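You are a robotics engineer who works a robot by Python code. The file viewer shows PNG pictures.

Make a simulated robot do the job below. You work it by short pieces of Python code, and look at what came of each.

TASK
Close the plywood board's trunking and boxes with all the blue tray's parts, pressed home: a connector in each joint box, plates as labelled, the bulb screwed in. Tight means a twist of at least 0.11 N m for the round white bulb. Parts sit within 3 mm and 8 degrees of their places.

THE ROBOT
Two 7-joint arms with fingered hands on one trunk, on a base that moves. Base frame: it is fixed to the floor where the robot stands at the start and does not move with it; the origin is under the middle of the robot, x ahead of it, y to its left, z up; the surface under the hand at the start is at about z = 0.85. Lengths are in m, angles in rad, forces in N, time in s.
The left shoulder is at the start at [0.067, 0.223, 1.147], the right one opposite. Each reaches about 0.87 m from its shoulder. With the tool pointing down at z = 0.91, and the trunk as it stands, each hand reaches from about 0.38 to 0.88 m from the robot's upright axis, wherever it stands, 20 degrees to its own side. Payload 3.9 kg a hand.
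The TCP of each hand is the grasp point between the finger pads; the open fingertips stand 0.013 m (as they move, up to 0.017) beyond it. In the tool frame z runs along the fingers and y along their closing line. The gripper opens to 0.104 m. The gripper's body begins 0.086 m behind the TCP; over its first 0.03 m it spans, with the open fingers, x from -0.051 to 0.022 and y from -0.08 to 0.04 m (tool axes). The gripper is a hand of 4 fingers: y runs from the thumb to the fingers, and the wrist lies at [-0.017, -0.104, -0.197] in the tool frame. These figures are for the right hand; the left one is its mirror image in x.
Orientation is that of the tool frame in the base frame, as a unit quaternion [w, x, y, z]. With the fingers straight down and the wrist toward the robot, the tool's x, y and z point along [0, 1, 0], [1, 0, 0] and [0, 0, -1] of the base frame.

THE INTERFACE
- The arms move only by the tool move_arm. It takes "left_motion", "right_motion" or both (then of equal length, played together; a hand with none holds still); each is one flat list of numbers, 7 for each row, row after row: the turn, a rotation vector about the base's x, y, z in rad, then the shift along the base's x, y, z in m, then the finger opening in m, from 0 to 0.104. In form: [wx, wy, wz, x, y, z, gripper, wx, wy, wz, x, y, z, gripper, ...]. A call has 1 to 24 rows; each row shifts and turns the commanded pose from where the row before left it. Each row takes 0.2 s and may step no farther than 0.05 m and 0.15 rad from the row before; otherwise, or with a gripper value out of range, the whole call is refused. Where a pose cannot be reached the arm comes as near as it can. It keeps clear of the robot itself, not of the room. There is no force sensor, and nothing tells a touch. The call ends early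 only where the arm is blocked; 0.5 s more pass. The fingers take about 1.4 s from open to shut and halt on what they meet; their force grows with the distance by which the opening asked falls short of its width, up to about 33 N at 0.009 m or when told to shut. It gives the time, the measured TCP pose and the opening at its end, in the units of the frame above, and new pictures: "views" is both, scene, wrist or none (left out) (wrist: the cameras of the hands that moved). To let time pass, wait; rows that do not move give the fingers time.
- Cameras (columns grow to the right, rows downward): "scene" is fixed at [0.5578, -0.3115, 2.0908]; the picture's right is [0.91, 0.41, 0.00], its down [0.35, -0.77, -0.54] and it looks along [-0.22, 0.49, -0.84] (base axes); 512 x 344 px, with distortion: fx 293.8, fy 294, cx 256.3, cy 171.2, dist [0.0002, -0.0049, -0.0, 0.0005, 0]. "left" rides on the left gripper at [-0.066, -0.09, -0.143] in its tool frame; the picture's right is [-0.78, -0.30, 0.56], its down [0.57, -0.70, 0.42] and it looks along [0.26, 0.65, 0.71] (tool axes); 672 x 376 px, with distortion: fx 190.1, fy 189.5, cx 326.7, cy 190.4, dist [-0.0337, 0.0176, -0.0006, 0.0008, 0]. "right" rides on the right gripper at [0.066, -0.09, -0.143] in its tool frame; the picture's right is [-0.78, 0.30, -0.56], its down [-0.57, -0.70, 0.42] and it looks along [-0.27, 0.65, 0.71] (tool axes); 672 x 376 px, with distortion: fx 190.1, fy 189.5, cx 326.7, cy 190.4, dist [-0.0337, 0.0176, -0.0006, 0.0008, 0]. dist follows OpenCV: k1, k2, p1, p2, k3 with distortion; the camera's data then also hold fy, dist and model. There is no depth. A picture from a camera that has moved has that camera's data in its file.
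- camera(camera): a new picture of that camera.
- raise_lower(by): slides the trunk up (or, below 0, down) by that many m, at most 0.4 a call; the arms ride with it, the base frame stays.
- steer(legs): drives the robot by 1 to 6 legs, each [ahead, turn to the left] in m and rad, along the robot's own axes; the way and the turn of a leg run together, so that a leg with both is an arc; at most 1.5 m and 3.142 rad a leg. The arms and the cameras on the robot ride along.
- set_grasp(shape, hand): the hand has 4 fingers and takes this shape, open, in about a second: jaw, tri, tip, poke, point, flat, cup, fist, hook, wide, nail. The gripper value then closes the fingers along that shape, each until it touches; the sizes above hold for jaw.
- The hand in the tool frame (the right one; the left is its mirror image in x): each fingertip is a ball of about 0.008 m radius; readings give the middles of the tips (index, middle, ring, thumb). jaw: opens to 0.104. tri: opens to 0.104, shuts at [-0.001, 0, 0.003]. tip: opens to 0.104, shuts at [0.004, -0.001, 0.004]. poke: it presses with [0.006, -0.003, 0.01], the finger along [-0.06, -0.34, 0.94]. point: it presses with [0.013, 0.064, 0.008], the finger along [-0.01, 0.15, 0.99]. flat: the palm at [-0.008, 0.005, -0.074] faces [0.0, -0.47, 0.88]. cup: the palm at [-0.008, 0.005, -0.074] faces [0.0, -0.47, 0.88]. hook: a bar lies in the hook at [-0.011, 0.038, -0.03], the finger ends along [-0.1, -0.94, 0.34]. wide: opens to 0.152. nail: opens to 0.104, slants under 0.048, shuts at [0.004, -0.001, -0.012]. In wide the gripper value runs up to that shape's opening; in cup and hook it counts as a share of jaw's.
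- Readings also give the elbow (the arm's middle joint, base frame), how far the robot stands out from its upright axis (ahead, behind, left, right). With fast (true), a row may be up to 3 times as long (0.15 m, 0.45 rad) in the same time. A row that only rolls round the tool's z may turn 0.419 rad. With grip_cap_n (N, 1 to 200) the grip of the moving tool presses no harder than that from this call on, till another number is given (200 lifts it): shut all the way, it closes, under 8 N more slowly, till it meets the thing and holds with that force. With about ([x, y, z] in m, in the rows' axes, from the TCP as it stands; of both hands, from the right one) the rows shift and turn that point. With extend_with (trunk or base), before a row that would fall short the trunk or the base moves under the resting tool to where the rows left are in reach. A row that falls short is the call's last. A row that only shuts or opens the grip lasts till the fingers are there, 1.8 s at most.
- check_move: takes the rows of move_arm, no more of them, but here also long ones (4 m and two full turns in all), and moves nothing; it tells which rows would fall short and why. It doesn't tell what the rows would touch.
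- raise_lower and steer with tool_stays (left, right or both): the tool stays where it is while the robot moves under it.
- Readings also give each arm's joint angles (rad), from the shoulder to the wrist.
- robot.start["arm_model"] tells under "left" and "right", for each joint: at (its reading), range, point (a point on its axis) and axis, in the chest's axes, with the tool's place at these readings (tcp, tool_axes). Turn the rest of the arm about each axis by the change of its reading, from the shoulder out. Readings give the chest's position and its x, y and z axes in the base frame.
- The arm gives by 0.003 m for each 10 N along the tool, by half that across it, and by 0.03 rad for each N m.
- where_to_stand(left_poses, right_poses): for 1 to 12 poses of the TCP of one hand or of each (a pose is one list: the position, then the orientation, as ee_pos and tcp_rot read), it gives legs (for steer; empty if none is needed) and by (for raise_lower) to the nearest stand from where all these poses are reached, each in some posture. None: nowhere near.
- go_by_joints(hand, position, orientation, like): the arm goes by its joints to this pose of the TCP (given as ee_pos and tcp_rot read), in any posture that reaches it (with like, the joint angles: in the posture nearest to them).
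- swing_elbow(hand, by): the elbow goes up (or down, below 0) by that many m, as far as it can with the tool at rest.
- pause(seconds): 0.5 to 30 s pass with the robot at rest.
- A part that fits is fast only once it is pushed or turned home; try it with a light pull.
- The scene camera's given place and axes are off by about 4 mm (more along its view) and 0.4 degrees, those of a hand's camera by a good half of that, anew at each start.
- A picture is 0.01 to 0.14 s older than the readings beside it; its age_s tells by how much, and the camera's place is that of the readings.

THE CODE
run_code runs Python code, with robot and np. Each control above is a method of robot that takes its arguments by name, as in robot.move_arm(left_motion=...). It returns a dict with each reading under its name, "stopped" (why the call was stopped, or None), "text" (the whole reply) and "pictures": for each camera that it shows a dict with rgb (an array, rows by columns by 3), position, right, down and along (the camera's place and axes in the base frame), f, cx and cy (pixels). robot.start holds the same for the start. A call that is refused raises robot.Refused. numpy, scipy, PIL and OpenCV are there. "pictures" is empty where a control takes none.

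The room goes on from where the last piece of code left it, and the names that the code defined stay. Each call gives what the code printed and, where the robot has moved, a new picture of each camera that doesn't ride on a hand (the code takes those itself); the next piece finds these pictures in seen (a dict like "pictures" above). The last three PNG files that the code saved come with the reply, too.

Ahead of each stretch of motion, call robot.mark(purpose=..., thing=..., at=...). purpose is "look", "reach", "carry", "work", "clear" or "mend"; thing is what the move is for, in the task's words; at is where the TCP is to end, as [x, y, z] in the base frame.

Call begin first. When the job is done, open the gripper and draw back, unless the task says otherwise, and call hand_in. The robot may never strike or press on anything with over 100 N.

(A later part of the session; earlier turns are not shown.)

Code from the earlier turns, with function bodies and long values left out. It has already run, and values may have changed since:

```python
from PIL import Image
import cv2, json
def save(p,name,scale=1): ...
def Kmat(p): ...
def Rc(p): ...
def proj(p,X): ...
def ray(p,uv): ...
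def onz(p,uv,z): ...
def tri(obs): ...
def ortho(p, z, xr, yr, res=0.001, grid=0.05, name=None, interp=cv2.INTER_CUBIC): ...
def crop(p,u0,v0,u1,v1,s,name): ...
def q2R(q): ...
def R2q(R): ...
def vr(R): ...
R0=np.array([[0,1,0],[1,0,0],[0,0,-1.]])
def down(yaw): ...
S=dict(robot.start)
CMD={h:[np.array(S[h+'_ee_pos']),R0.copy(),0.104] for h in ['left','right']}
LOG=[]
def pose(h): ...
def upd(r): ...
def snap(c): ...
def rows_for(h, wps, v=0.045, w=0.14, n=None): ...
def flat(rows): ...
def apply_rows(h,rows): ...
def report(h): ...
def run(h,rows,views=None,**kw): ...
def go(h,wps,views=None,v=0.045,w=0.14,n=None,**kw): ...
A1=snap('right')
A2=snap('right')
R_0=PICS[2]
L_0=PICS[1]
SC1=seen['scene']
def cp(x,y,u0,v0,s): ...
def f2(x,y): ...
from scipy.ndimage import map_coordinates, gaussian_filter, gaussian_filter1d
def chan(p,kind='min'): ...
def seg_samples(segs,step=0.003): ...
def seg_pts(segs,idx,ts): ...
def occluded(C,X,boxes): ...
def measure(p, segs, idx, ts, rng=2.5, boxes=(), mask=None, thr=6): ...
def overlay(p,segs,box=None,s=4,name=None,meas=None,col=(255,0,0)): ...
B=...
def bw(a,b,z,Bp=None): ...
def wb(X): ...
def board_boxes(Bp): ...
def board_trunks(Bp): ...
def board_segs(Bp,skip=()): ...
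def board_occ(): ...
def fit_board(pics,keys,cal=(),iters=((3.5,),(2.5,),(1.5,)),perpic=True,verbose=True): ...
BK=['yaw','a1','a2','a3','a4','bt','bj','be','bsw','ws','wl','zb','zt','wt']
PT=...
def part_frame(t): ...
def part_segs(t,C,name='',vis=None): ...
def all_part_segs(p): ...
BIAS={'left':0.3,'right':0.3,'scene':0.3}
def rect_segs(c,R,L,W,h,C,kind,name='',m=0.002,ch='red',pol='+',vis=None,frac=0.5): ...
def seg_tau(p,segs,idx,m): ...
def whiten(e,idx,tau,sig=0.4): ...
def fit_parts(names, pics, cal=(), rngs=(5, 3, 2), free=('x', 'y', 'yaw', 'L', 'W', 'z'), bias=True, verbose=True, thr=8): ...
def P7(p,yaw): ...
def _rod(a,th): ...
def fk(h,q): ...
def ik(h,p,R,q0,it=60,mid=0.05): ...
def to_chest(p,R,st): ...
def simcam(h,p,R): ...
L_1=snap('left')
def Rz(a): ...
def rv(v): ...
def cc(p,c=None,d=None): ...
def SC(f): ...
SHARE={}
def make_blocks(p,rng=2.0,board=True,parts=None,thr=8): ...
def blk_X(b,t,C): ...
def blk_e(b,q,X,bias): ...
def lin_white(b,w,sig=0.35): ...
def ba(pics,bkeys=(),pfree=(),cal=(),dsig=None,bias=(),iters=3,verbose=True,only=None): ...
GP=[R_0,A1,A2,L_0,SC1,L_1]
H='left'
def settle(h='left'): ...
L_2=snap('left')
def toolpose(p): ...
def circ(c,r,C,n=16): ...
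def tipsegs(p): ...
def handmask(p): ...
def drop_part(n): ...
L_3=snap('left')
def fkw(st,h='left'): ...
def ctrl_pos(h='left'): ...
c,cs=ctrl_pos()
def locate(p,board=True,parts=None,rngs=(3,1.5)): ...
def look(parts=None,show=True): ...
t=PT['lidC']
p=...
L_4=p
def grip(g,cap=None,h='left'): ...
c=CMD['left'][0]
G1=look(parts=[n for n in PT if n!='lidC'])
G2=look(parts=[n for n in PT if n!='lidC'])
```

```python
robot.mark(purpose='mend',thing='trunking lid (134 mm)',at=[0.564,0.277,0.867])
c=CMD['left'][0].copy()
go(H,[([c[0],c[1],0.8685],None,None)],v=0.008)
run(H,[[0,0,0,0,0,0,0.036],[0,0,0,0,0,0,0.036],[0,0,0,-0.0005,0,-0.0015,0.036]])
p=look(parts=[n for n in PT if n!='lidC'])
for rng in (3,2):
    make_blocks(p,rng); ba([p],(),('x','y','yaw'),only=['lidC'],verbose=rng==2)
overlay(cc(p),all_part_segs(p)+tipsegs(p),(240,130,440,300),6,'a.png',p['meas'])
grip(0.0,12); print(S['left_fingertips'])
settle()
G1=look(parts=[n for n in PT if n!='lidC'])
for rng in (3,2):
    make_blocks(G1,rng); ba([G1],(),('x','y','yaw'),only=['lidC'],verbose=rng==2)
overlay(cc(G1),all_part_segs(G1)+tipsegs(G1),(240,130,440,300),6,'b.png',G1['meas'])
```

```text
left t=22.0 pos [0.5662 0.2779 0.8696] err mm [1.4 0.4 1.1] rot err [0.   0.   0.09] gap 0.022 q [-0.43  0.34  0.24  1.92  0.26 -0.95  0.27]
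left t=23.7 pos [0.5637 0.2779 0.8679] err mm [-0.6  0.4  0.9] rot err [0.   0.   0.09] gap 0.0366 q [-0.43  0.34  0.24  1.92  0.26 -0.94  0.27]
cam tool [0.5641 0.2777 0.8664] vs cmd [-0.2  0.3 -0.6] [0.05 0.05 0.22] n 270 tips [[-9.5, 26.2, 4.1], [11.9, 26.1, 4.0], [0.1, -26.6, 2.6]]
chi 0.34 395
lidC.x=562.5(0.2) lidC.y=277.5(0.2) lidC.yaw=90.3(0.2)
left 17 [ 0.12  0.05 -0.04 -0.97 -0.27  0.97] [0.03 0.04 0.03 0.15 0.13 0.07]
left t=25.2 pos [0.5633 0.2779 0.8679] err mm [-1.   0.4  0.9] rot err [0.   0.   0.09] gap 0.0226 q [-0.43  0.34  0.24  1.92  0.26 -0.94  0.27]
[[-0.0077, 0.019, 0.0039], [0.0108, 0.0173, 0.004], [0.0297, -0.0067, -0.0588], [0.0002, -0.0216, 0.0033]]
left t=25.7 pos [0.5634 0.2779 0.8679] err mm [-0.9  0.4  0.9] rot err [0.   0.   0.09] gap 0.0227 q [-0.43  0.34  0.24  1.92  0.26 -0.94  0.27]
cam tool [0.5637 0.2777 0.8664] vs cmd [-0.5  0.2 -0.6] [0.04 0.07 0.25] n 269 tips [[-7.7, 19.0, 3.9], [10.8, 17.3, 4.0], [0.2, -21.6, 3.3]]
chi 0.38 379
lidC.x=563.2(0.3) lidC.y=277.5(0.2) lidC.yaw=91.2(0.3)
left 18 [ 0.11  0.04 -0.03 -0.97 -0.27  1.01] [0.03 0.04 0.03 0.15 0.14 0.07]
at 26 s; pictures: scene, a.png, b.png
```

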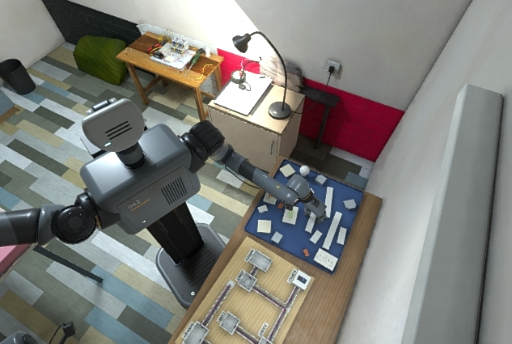

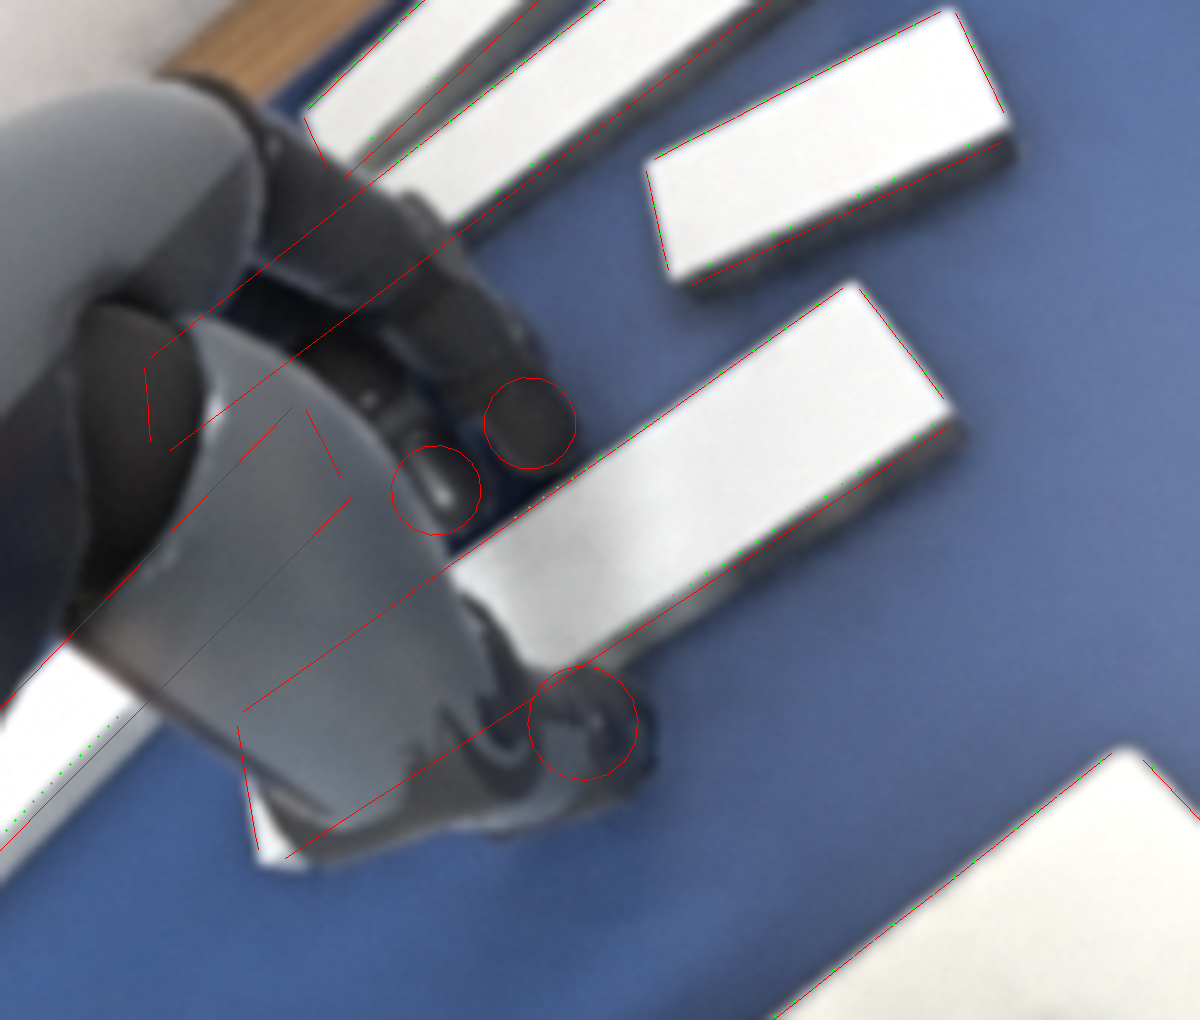

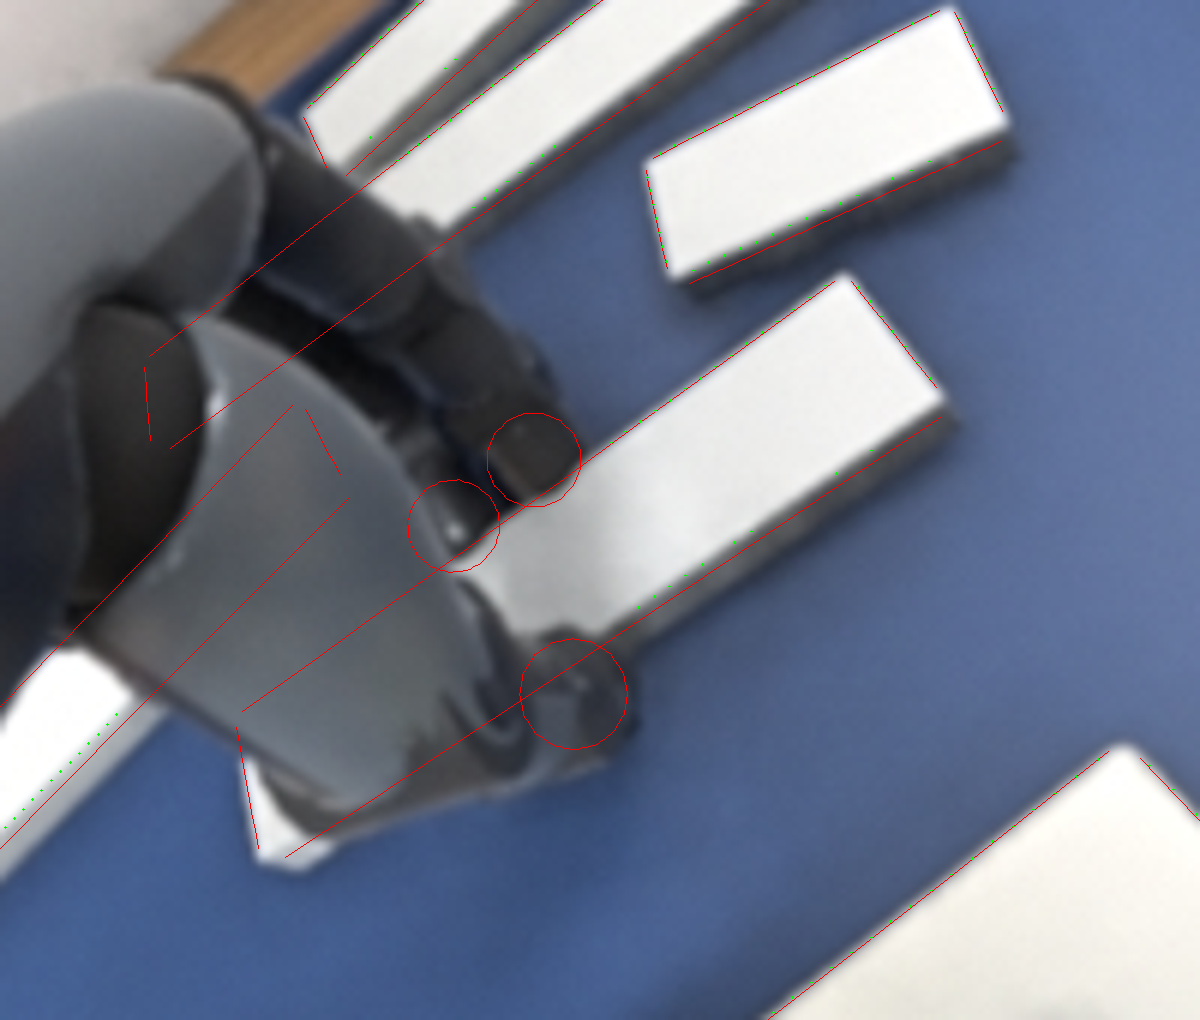

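```python
def held_segs(t,c,R,C,vis=None,name=''):
    # top edges all round, plus lower edges of the sides that face the camera
    L,W,h=t['L'],t['W'],t['h']; cs=np.array([[L,-W],[L,W],[-L,W],[-L,-W]])/2; segs=[];V=[]
    for i in range(4):
        a=np.r_[cs[i],0];b=np.r_[cs[(i+1)%4],0];d=(b-a)/np.linalg.norm(b-a);n=np.array([d[1],-d[0],0]);m=0.002
        facing=((C-c)@R-a)@n>0 if vis is None else vis[i]; V.append(facing)
        ch=t.get('ch','min')
        op=t['k']=='lid' and i%2==0 or i in t.get('open',())
        segs.append((c+R@(a+d*m),c+R@(b-d*m),'+',ch,'t%d'%i,R@np.array([0,0,(0.0012 if op else 0.0006) if facing else 0])))
        if facing and not op and t.get('low',True):
            o=np.array([0,0,-h]); segs.append((c+R@(a+o+d*m),c+R@(b+o-d*m),'e','gray','b%d'%i,R@np.array([0,0,0.0008])))
    return segs,V
def tipmask(p):
    m=handmask(p); return m
def fit_held(p,t,c0,R0_,sig,rngs=(4,2.5,1.5),verbose=True,thr=7,mask=None,use=None):
    # c0,R0_: guess in the world; sig: prior (mm along part axes, deg about part axes)
    q=cc(p); x=np.zeros(6); mask=handmask(p) if mask is None else mask; sig=np.array(sig,float)
    def PR(x): return c0+R0_@x[:3]*1e-3,R0_@rv(np.radians(x[3:]))
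    for rng in rngs:
        segs,V=held_segs(t,*PR(x),q['position']); idx,ts=seg_samples(segs,0.0015)
        m=measure(q,segs,idx,ts,rng,(),mask,thr=thr)
        if use is not None: m=m[[segs[idx[int(i)]][4] in use for i in m[:,0]]]
        i=m[:,0].astype(int); idx=idx[i];ts=ts[i]
        b=dict(idx=idx,tau=seg_tau(q,segs,idx,m)); bias=np.array([BIAS[p['cam']] if s[4][0]=='t' else 0 for s in segs])[idx]
        def E(x): return ((proj(q,seg_pts(held_segs(t,*PR(x),q['position'],V)[0],idx,ts)[0])-m[:,1:3])*m[:,3:5]).sum(1)-bias
        for it in range(5):
            e=E(x);J=np.array([(E(x+0.01*np.eye(6)[j])-e)*100 for j in range(6)]).T
            med=np.array([np.median(e[idx==j]) if (idx==j).any() else 0 for j in range(len(segs))])
            w=1/(1+((e-med[idx])/(0.5 if it else 1.5))**2); f=lin_white(b,w); Jw=f(J);r=f(e)[:,0]
            Hh=Jw.T@Jw+np.diag(1/sig**2); x=x-np.linalg.solve(Hh,Jw.T@r+x/sig**2)
    p['hmeas']=m; c,R=PR(x); p['hsegs']=held_segs(t,c,R,q['position'],V)[0]
    if verbose: print('held dx',x.round(2),'sd',np.sqrt(np.diag(np.linalg.inv(Hh))).round(2),{segs[j][4]:(int((idx==j).sum()),round(float(med[j]),2)) for j in np.unique(idx)})
    return c,R
def in_tool(p,c,R):
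    tp,tR=toolpose(p); return tR.T@(c-tp),tR.T@R
def from_tool(p,hc,hR):
    tp,tR=toolpose(p); return tp+tR@hc,tR@hR
def show_hold(hc,hR): print('in tool',(hc*1e3).round(2),'rot',np.degrees(vr((R0@hR)@Rz(-90 if (R0@hR)[1,0]>0 else 90))).round(2))
for t_ in PT.values():
    if t_['k']=='lid': t_['h']=0.007
T=PT.pop('lidC'); HELD=in_tool(G1,*part_frame(T)); show_hold(*HELD)
for p in GP: p['blocks']=[b for b in p['blocks'] if b['o']!='lidC']
c,R=fit_held(G2,T,*from_tool(G2,*HELD),[1,1,1,10,3,2]); show_hold(*in_tool(G2,c,R))
robot.mark(purpose='carry',thing='trunking lid (134 mm)',at=list(bw(0.048,B['bt'],0.881)))
go(H,[(CMD['left'][0]+[0,0,0.03],None,None)],v=0.01)
G3=look()
c,R=fit_held(G3,T,*from_tool(G3,*HELD),[1,1,1,10,3,2]); show_hold(*in_tool(G3,c,R))
overlay(cc(G2),G2['hsegs'],(260,160,420,290),8,'a.png',G2['hmeas'])
overlay(cc(G3),G3['hsegs'],(260,160,420,290),8,'b.png',G3['hmeas'])
```

```text
in tool [-0.16 -0.55  5.62] rot [-0.05 -0.06  1.66]
held dx [-0.26  0.72 -0.47  1.74  1.29  0.29] sd [0.15 0.55 0.85 1.06 1.03 0.6 ] {'t1': (39, 0.01), 't2': (15, 0.07), 't3': (24, 0.03)}
in tool [-0.44 -1.27  6.09] rot [-1.37  1.66  1.95]
left t=26.7 pos [0.5625 0.2776 0.8954] err mm [-1.8  0.1 -1.6] rot err [0.   0.   0.09] gap 0.0226 q [-0.44  0.36  0.26  2.    0.28 -1.02  0.29]
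cam tool [0.5631 0.2774 0.8951] vs cmd [-1.2 -0.1 -1.9] [ 0.07 -0.03  0.25] n 433 tips [[-7.7, 19.0, 3.9], [10.8, 17.3, 4.0], [0.5, -19.1, 2.5]]
held dx [ 0.01  0.03 -0.03  0.54 -1.54  0.44] sd [0.16 0.55 0.85 1.12 1.14 0.63] {'t1': (38, 0.01), 't2': (14, 0.01), 't3': (22, 0.04)}
in tool [-0.15 -0.58  5.65] rot [1.49 0.49 2.1 ]
at 27 s; pictures: scene, a.png, b.png
```

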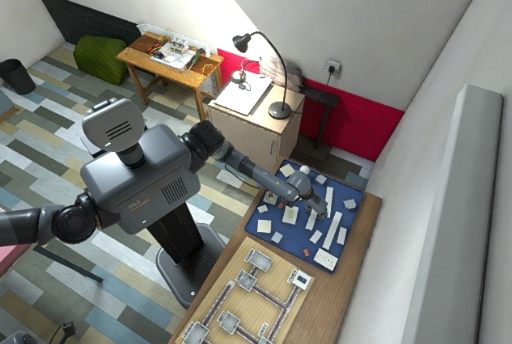

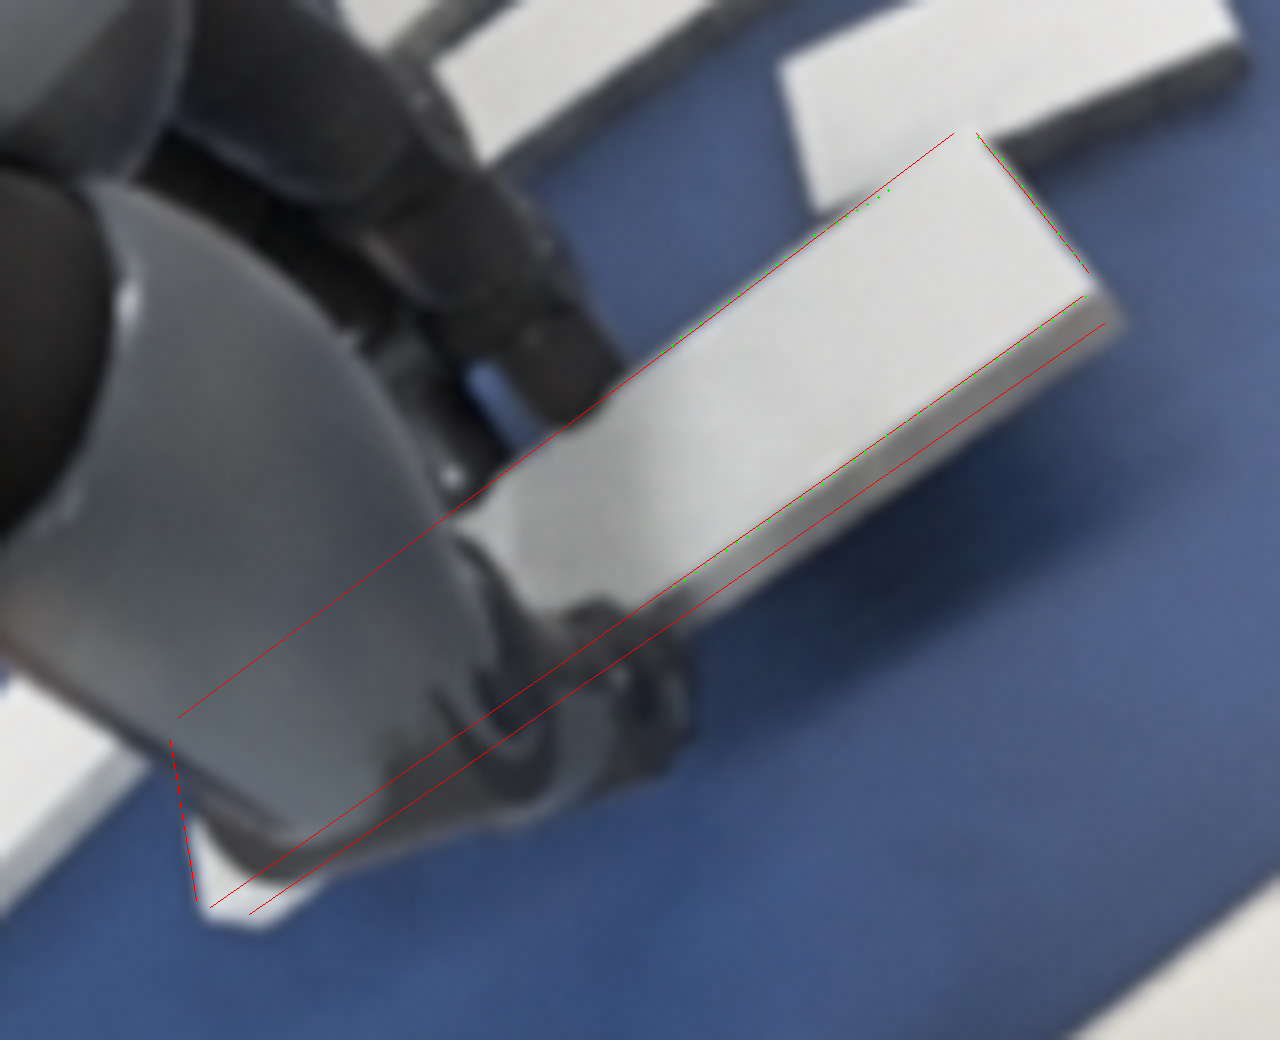

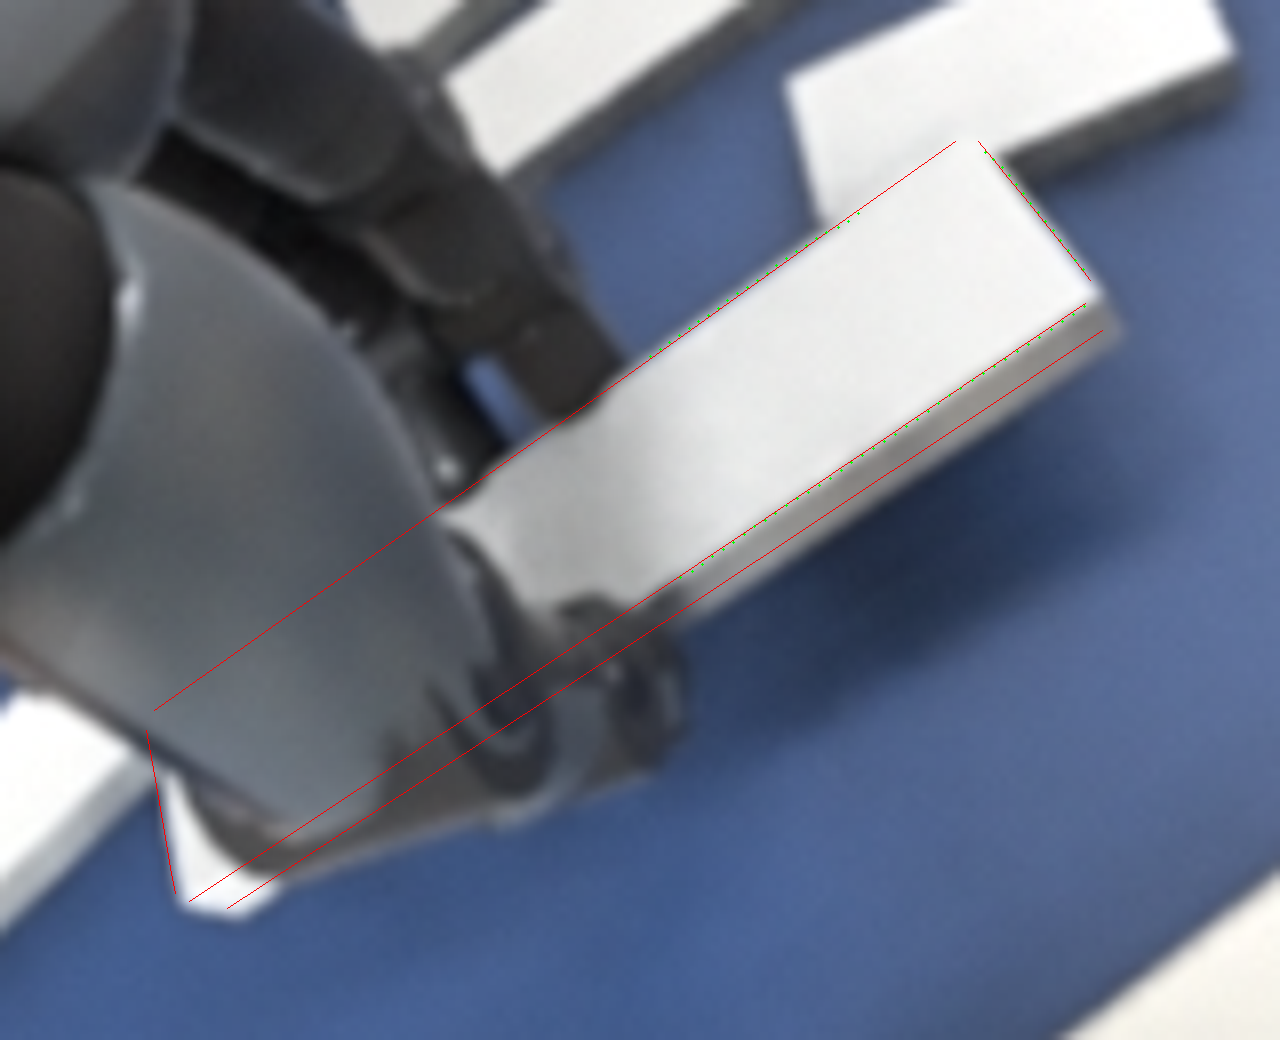

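```python
def wire(t,hs):
    c,R=part_frame(t);L,W=t['L'],t['W'];cs=np.array([[L,-W,0],[L,W,0],[-L,W,0],[-L,-W,0]])/2;s=[]
    for i in range(4):
        s.append((c+R@cs[i],c+R@cs[(i+1)%4]));s.append((c+R@cs[i],c+R@cs[i]-[0,0,hs]))
    return s
a=overlay(cc(A1),wire(PT['lidF'],0.011)+wire(PT['lidG'],0.011)+wire(PT['lidA'],0.011),(60,35,150,100),12)
b=crop(A1,60,35,150,100,12,None)
Image.fromarray(np.vstack([np.array(a),np.array(b)])).save('a.png')
overlay(cc(L_2),wire(PT['lidB'],0.011),(205,300,300,376),12,'b.png')
overlay(cc(L_0),wire(PT['lidD'],0.011)+wire(PT['end'],0.020)+wire(PT['con1'],0.015),(450,60,672,270),6,'c.png')
```

```text
at 27 s; pictures: a.png, b.png, c.png
```

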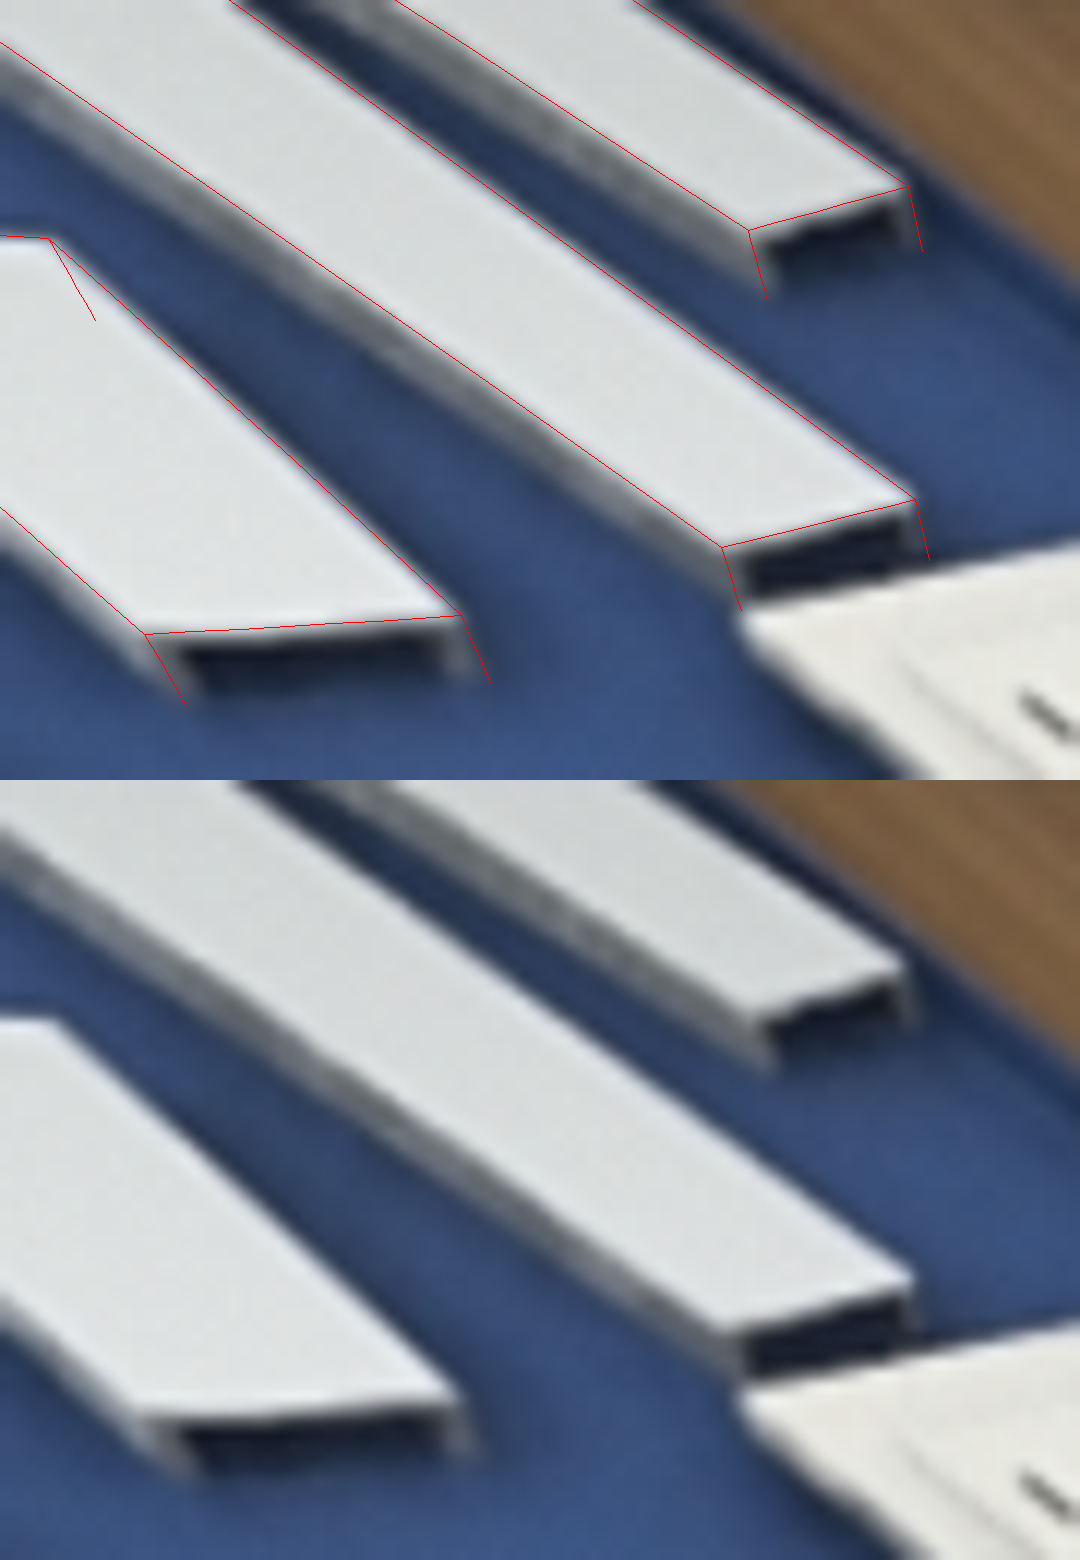

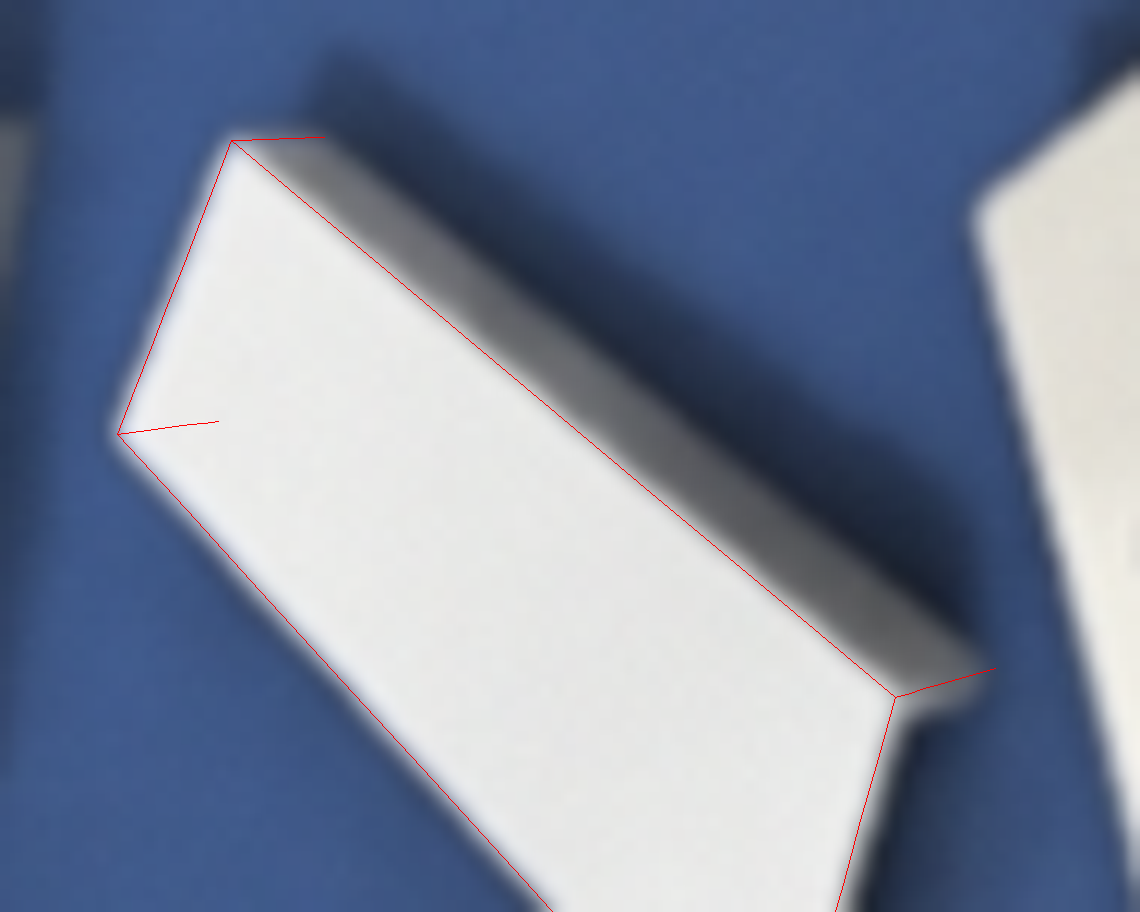

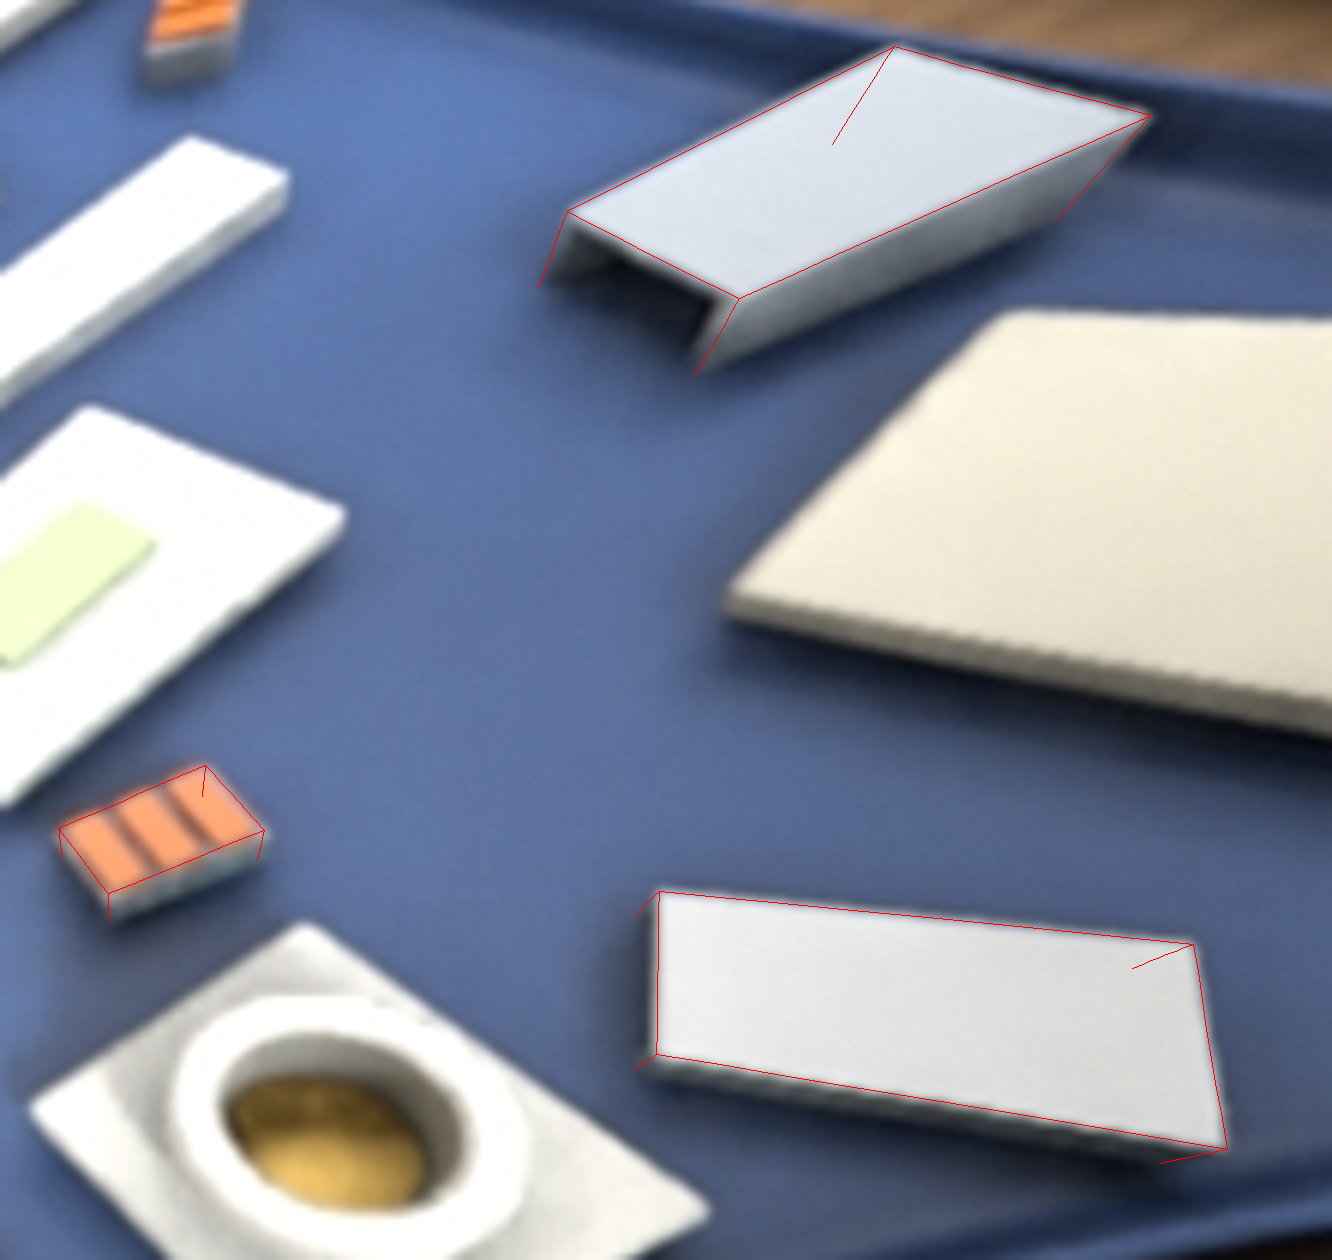

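```python
for t_ in list(PT.values())+[T]:
    if t_['k']=='lid': t_['h']=0.0108
    if t_['k']=='con': t_['h']=0.0145
    if t_['k']=='fit': t_['h']=0.020
def part_segs(t,C,name='',vis=None,q=None):
    c,R=part_frame(t); L,W,h=t['L'],t['W'],t['h']; cs=np.array([[L,-W],[L,W],[-L,W],[-L,-W]])/2; segs=[];V=[]
    for i in range(4):
        a=np.r_[cs[i],0];b=np.r_[cs[(i+1)%4],0];d=(b-a)/np.linalg.norm(b-a);n=np.array([d[1],-d[0],0]);m=0.002
        op=t['k']=='lid' and i%2==0 or i in t.get('open',())
        if vis is None:
            o=(C-c)@R-(a+b)/2; mode=0
            if o@n>0:
                wmm=h*(o@n)/np.hypot(o@n,o[2]); wpx=wmm*190/np.linalg.norm(o)
                mode=3 if op else (2 if wpx>3.2 and t['k']!='plate' else 1)
        else: mode=vis[i]
        V.append(mode); A_=a+d*m;B_=b-d*m; up=lambda z:np.array([0,0,z]); ch=t.get('ch','red')
        if mode==0: segs.append((c+R@A_,c+R@B_,'+',ch,name+'t%d'%i,up(0)))
        elif mode==3: segs.append((c+R@(A_+d*.001-up(.0008)),c+R@(B_-d*.001-up(.0008)),'+',ch,name+'t%d'%i,up(.0016)))
        elif mode==1: hh=min(h,0.006); segs.append((c+R@(A_-up(hh*.35)),c+R@(B_-up(hh*.35)),'+',ch,name+'t%d'%i,up(hh)))
        else:
            segs.append((c+R@A_,c+R@B_,'+',ch,name+'t%d'%i,up(.0008)))
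            if t['k']=='lid': segs.append((c+R@(A_-up(h)),c+R@(B_-up(h)),'+',ch,name+'b%d'%i,up(.001)))
    return segs,V
for n,t_ in PT.items():
    if t_['k']=='lid': SHARE[n,'h']='lid.h'
PT['end']['open']=(0,)
GP=[R_0,A1,A2,L_0,SC1,L_1,L_2,L_3,L_4]
for p in GP: p.pop('dsig',None); p['gone']=()
for rng in(2,1.5):
    for p in GP: make_blocks(p,rng)
    ba(GP,BK,('x','y','yaw','L','W','z','h'),['left','right','scene'],bias=['left','right','scene'],verbose=rng==1.5)
```

```text
chi 0.32 6335
B.yaw=-8.0(0.1) B.a1=130.7(1.0) B.a2=-47.0(0.9) B.a3=-21.2(1.0) B.a4=-99.7(0.9) B.bt=80.5(0.9) B.bj=-75.0(1.0) B.be=-176.5(1.1) B.bsw=178.0(0.9) B.ws=53.3(0.1) B.wl=81.5(0.2) B.zb=886.1(1.5) B.zt=874.0(1.5) B.wt=19.7(0.1) lidA.x=705.8(1.1) lidA.y=253.7(1.0) lidA.yaw=94.2(0.2) lidA.L=75.9(0.4) lid.W=27.6(0.2) lid.z=860.9(1.5) lid.h=8.7(0.2) lidG.x=660.8(1.0) lidG.y=263.3(1.0) lidG.yaw=87.5(0.1) lidG.L=185.9(0.4) lidH.x=604.0(1.0) lidH.y=389.2(1.0) lidH.yaw=101.1(0.1) lidH.L=158.0(0.6) lidF.x=604.4(1.0) lidF.y=203.0(0.9) lidF.yaw=75.0(0.2) lidF.L=57.8(0.2) sock.x=671.6(1.0) sock.y=125.4(0.9) sock.yaw=-7.6(0.1) pl.L=85.7(0.2) sq.W=57.7(0.1) pl.z=863.7(1.5) sock.h=-0.4(0.8) switch.x=465.8(0.9) switch.y=254.9(0.9) switch.yaw=99.1(0.1) switch.h=7.5(10.0) cov1.x=380.1(0.9) cov1.y=153.1(0.9) cov1.yaw=19.7(0.1) cov.z=863.4(1.5) cov1.h=-2.3(2.0) end.x=451.4(0.9) end.y=126.7(0.9) end.yaw=80.8(0.1) end.L=41.6(0.2) end.W=33.8(0.1) end.z=870.0(1.5) end.h=20.0(10.0) con2.x=587.7(0.9) con2.y=118.2(0.9) con2.yaw=-49.5(0.4) con.L=26.0(0.3) con.W=15.6(0.2) con.z=865.7(1.5) con2.h=14.5(10.0) lidB.x=483.6(1.0) lidB.y=371.7(1.0) lidB.yaw=52.0(0.1) lidB.L=112.1(0.4) lidE.x=375.2(0.9) lidE.y=366.2(0.9) lidE.yaw=4.7(0.1) lidE.L=94.2(0.4) lidD.x=339.1(0.9) lidD.y=228.5(0.9) lidD.yaw=44.5(0.3) lidD.L=39.8(0.2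) cov2.x=367.6(1.0) cov2.y=470.3(1.1) cov2.yaw=-32.3(0.3) cov2.h=2.2(3.4) holder.x=350.1(0.9) holder.y=297.0(0.9) holder.yaw=5.9(0.2) holder.z=864.4(1.7) holder.h=4.9(5.4) con1.x=408.3(0.9) con1.y=276.3(0.9) con1.yaw=82.4(1.0) con1.h=14.5(10.0)
left [-0.08  0.1  -0.15  1.65  3.26 -2.25] [0.05 0.05 0.06 1.08 1.   1.24]
right [-0.13  0.13  0.2  -0.37 -0.75 -0.09] [0.06 0.06 0.06 1.14 1.06 1.26]
scene [-0.1  -0.1   0.03 -1.22 -2.83 -0.77] [0.1  0.1  0.09 2.29 2.17 2.02]
{'left': 0.27, 'right': 0.19, 'scene': 0.13}
right 2 [-0.02  0.02  0.   -0.33 -0.33  0.58] 
right 3 [ 0.03 -0.02 -0.    0.55  0.   -0.68] 
right 4 [-0.02 -0.    0.01 -0.24  0.29  0.1 ] 
left 1 [ 0.05  0.02  0.03  0.47  0.06 -0.5 ] 
scene 5 [-0.   -0.    0.   -0.03 -0.06 -0.01] 
left 7 [-0.03 -0.01 -0.03 -0.26  0.28  0.29] 
left 9 [-0.02 -0.03 -0.04 -0.43 -0.51  0.01] 
left 11 [ 0.03  0.02  0.01  0.63 -0.15  0.27] 
left 14 [-0.03  0.    0.02 -0.34  0.45 -0.14]
at 27 s; pictures: none, as the robot has not moved
```

```python
for n in['sock','switch','cov1','cov2','holder']: PT[n]['h']=0.003
SHARE={k:v for k,v in SHARE.items() if k[1]!='h'}
T['W']=PT['lidA']['W'];T['z']=PT['lidA']['z'];T['L']=0.1340
def polymask(p,poly,off=(0,0),s=1,grow=2):
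    m=np.zeros(p['rgb'].shape[:2],np.uint8); P_=np.array(poly)/s+off-0.5
    cv2.fillPoly(m,[np.round(P_).astype(np.int32)],1)
    return cv2.dilate(m,cv2.getStructuringElement(cv2.MORPH_ELLIPSE,(2*grow+1,2*grow+1)))
HANDLID=[(-2000,1700),(-700,1700),(-500,1100),(0,640),(130,750),(165,765),(220,845),(280,875),(490,825),(520,830),(660,765),(690,720),(680,630),(610,598),(550,600),(500,560),(470,525),(520,470),(600,410),(625,360),(560,245),(490,170),(430,60),(340,-20),(100,-130),(-900,230),(-2000,100)]
def lidmask(p): return polymask(p,HANDLID,(260,160),8,2)
def sideprofile(p,c,R,t,i=3):
    q=cc(p); hs=np.arange(-0.004,0.017,0.001); out=[]
    for h_ in hs:
        X=np.array([c+R@np.array([s,(-1 if i==3 else 1)*t['W']/2,-h_]) for s in np.linspace(-0.055,-0.025,12)]); uv=proj(q,X)
        out.append(map_coordinates(chan(p,'red'),[uv[:,1],uv[:,0]],order=1).mean())
    return dict(zip(np.round(hs*1e3).astype(int).tolist(),np.round(out).astype(int).tolist()))
for p in(G1,G3):
    locate(p)
T['h']=0.0105
T.update(x=.5632,y=.2775,yaw=91.2)
c,R=fit_held(G1,T,*part_frame(T),[2,2,.05,.1,.1,2],mask=lidmask(G1),use=['t0','t1','t2','t3']); HELD=in_tool(G1,c,R); show_hold(*HELD); print(sideprofile(G1,c,R,T))
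c,R=fit_held(G3,T,*from_tool(G3,*HELD),[1,1,1,5,3,2],mask=lidmask(G3),use=['t0','t1','t2','t3']); show_hold(*in_tool(G3,c,R)); print(sideprofile(G3,c,R,T))
overlay(cc(G1),G1['hsegs'],(260,160,420,290),8,'a.png',G1['hmeas'])
overlay(cc(G3),G3['hsegs'],(260,160,420,290),8,'b.png',G3['hmeas'])
```

```text
held dx [ 0.2   0.28  0.01  0.02 -0.03  0.07] sd [0.13 0.16 0.05 0.1  0.09 0.12] {'t0': (8, 0.22), 't1': (42, -0.17), 't2': (15, 0.13), 't3': (29, -0.17)}
in tool [-0.05 -0.85  5.67] rot [-0.07 -0.03  1.75]
{-4: 72, -3: 74, -2: 87, -1: 119, 0: 161, 1: 199, 2: 223, 3: 233, 4: 235, 5: 235, 6: 235, 7: 235, 8: 235, 9: 235, 10: 236, 11: 236, 12: 236, 13: 236, 14: 237, 15: 237, 16: 237}
held dx [-0.08 -0.27 -0.36  1.48 -0.75 -0.08] sd [0.15 0.47 0.63 0.98 0.67 0.41] {'t0': (8, -0.02), 't1': (38, -0.07), 't2': (14, 0.02), 't3': (21, 0.02)}
in tool [-0.12 -0.58  6.03] rot [0.66 1.45 1.67]
{-4: 119, -3: 122, -2: 134, -1: 157, 0: 188, 1: 214, 2: 228, 3: 233, 4: 234, 5: 234, 6: 234, 7: 234, 8: 235, 9: 235, 10: 235, 11: 235, 12: 236, 13: 236, 14: 236, 15: 236, 16: 236}
at 27 s; pictures: a.png, b.png
```

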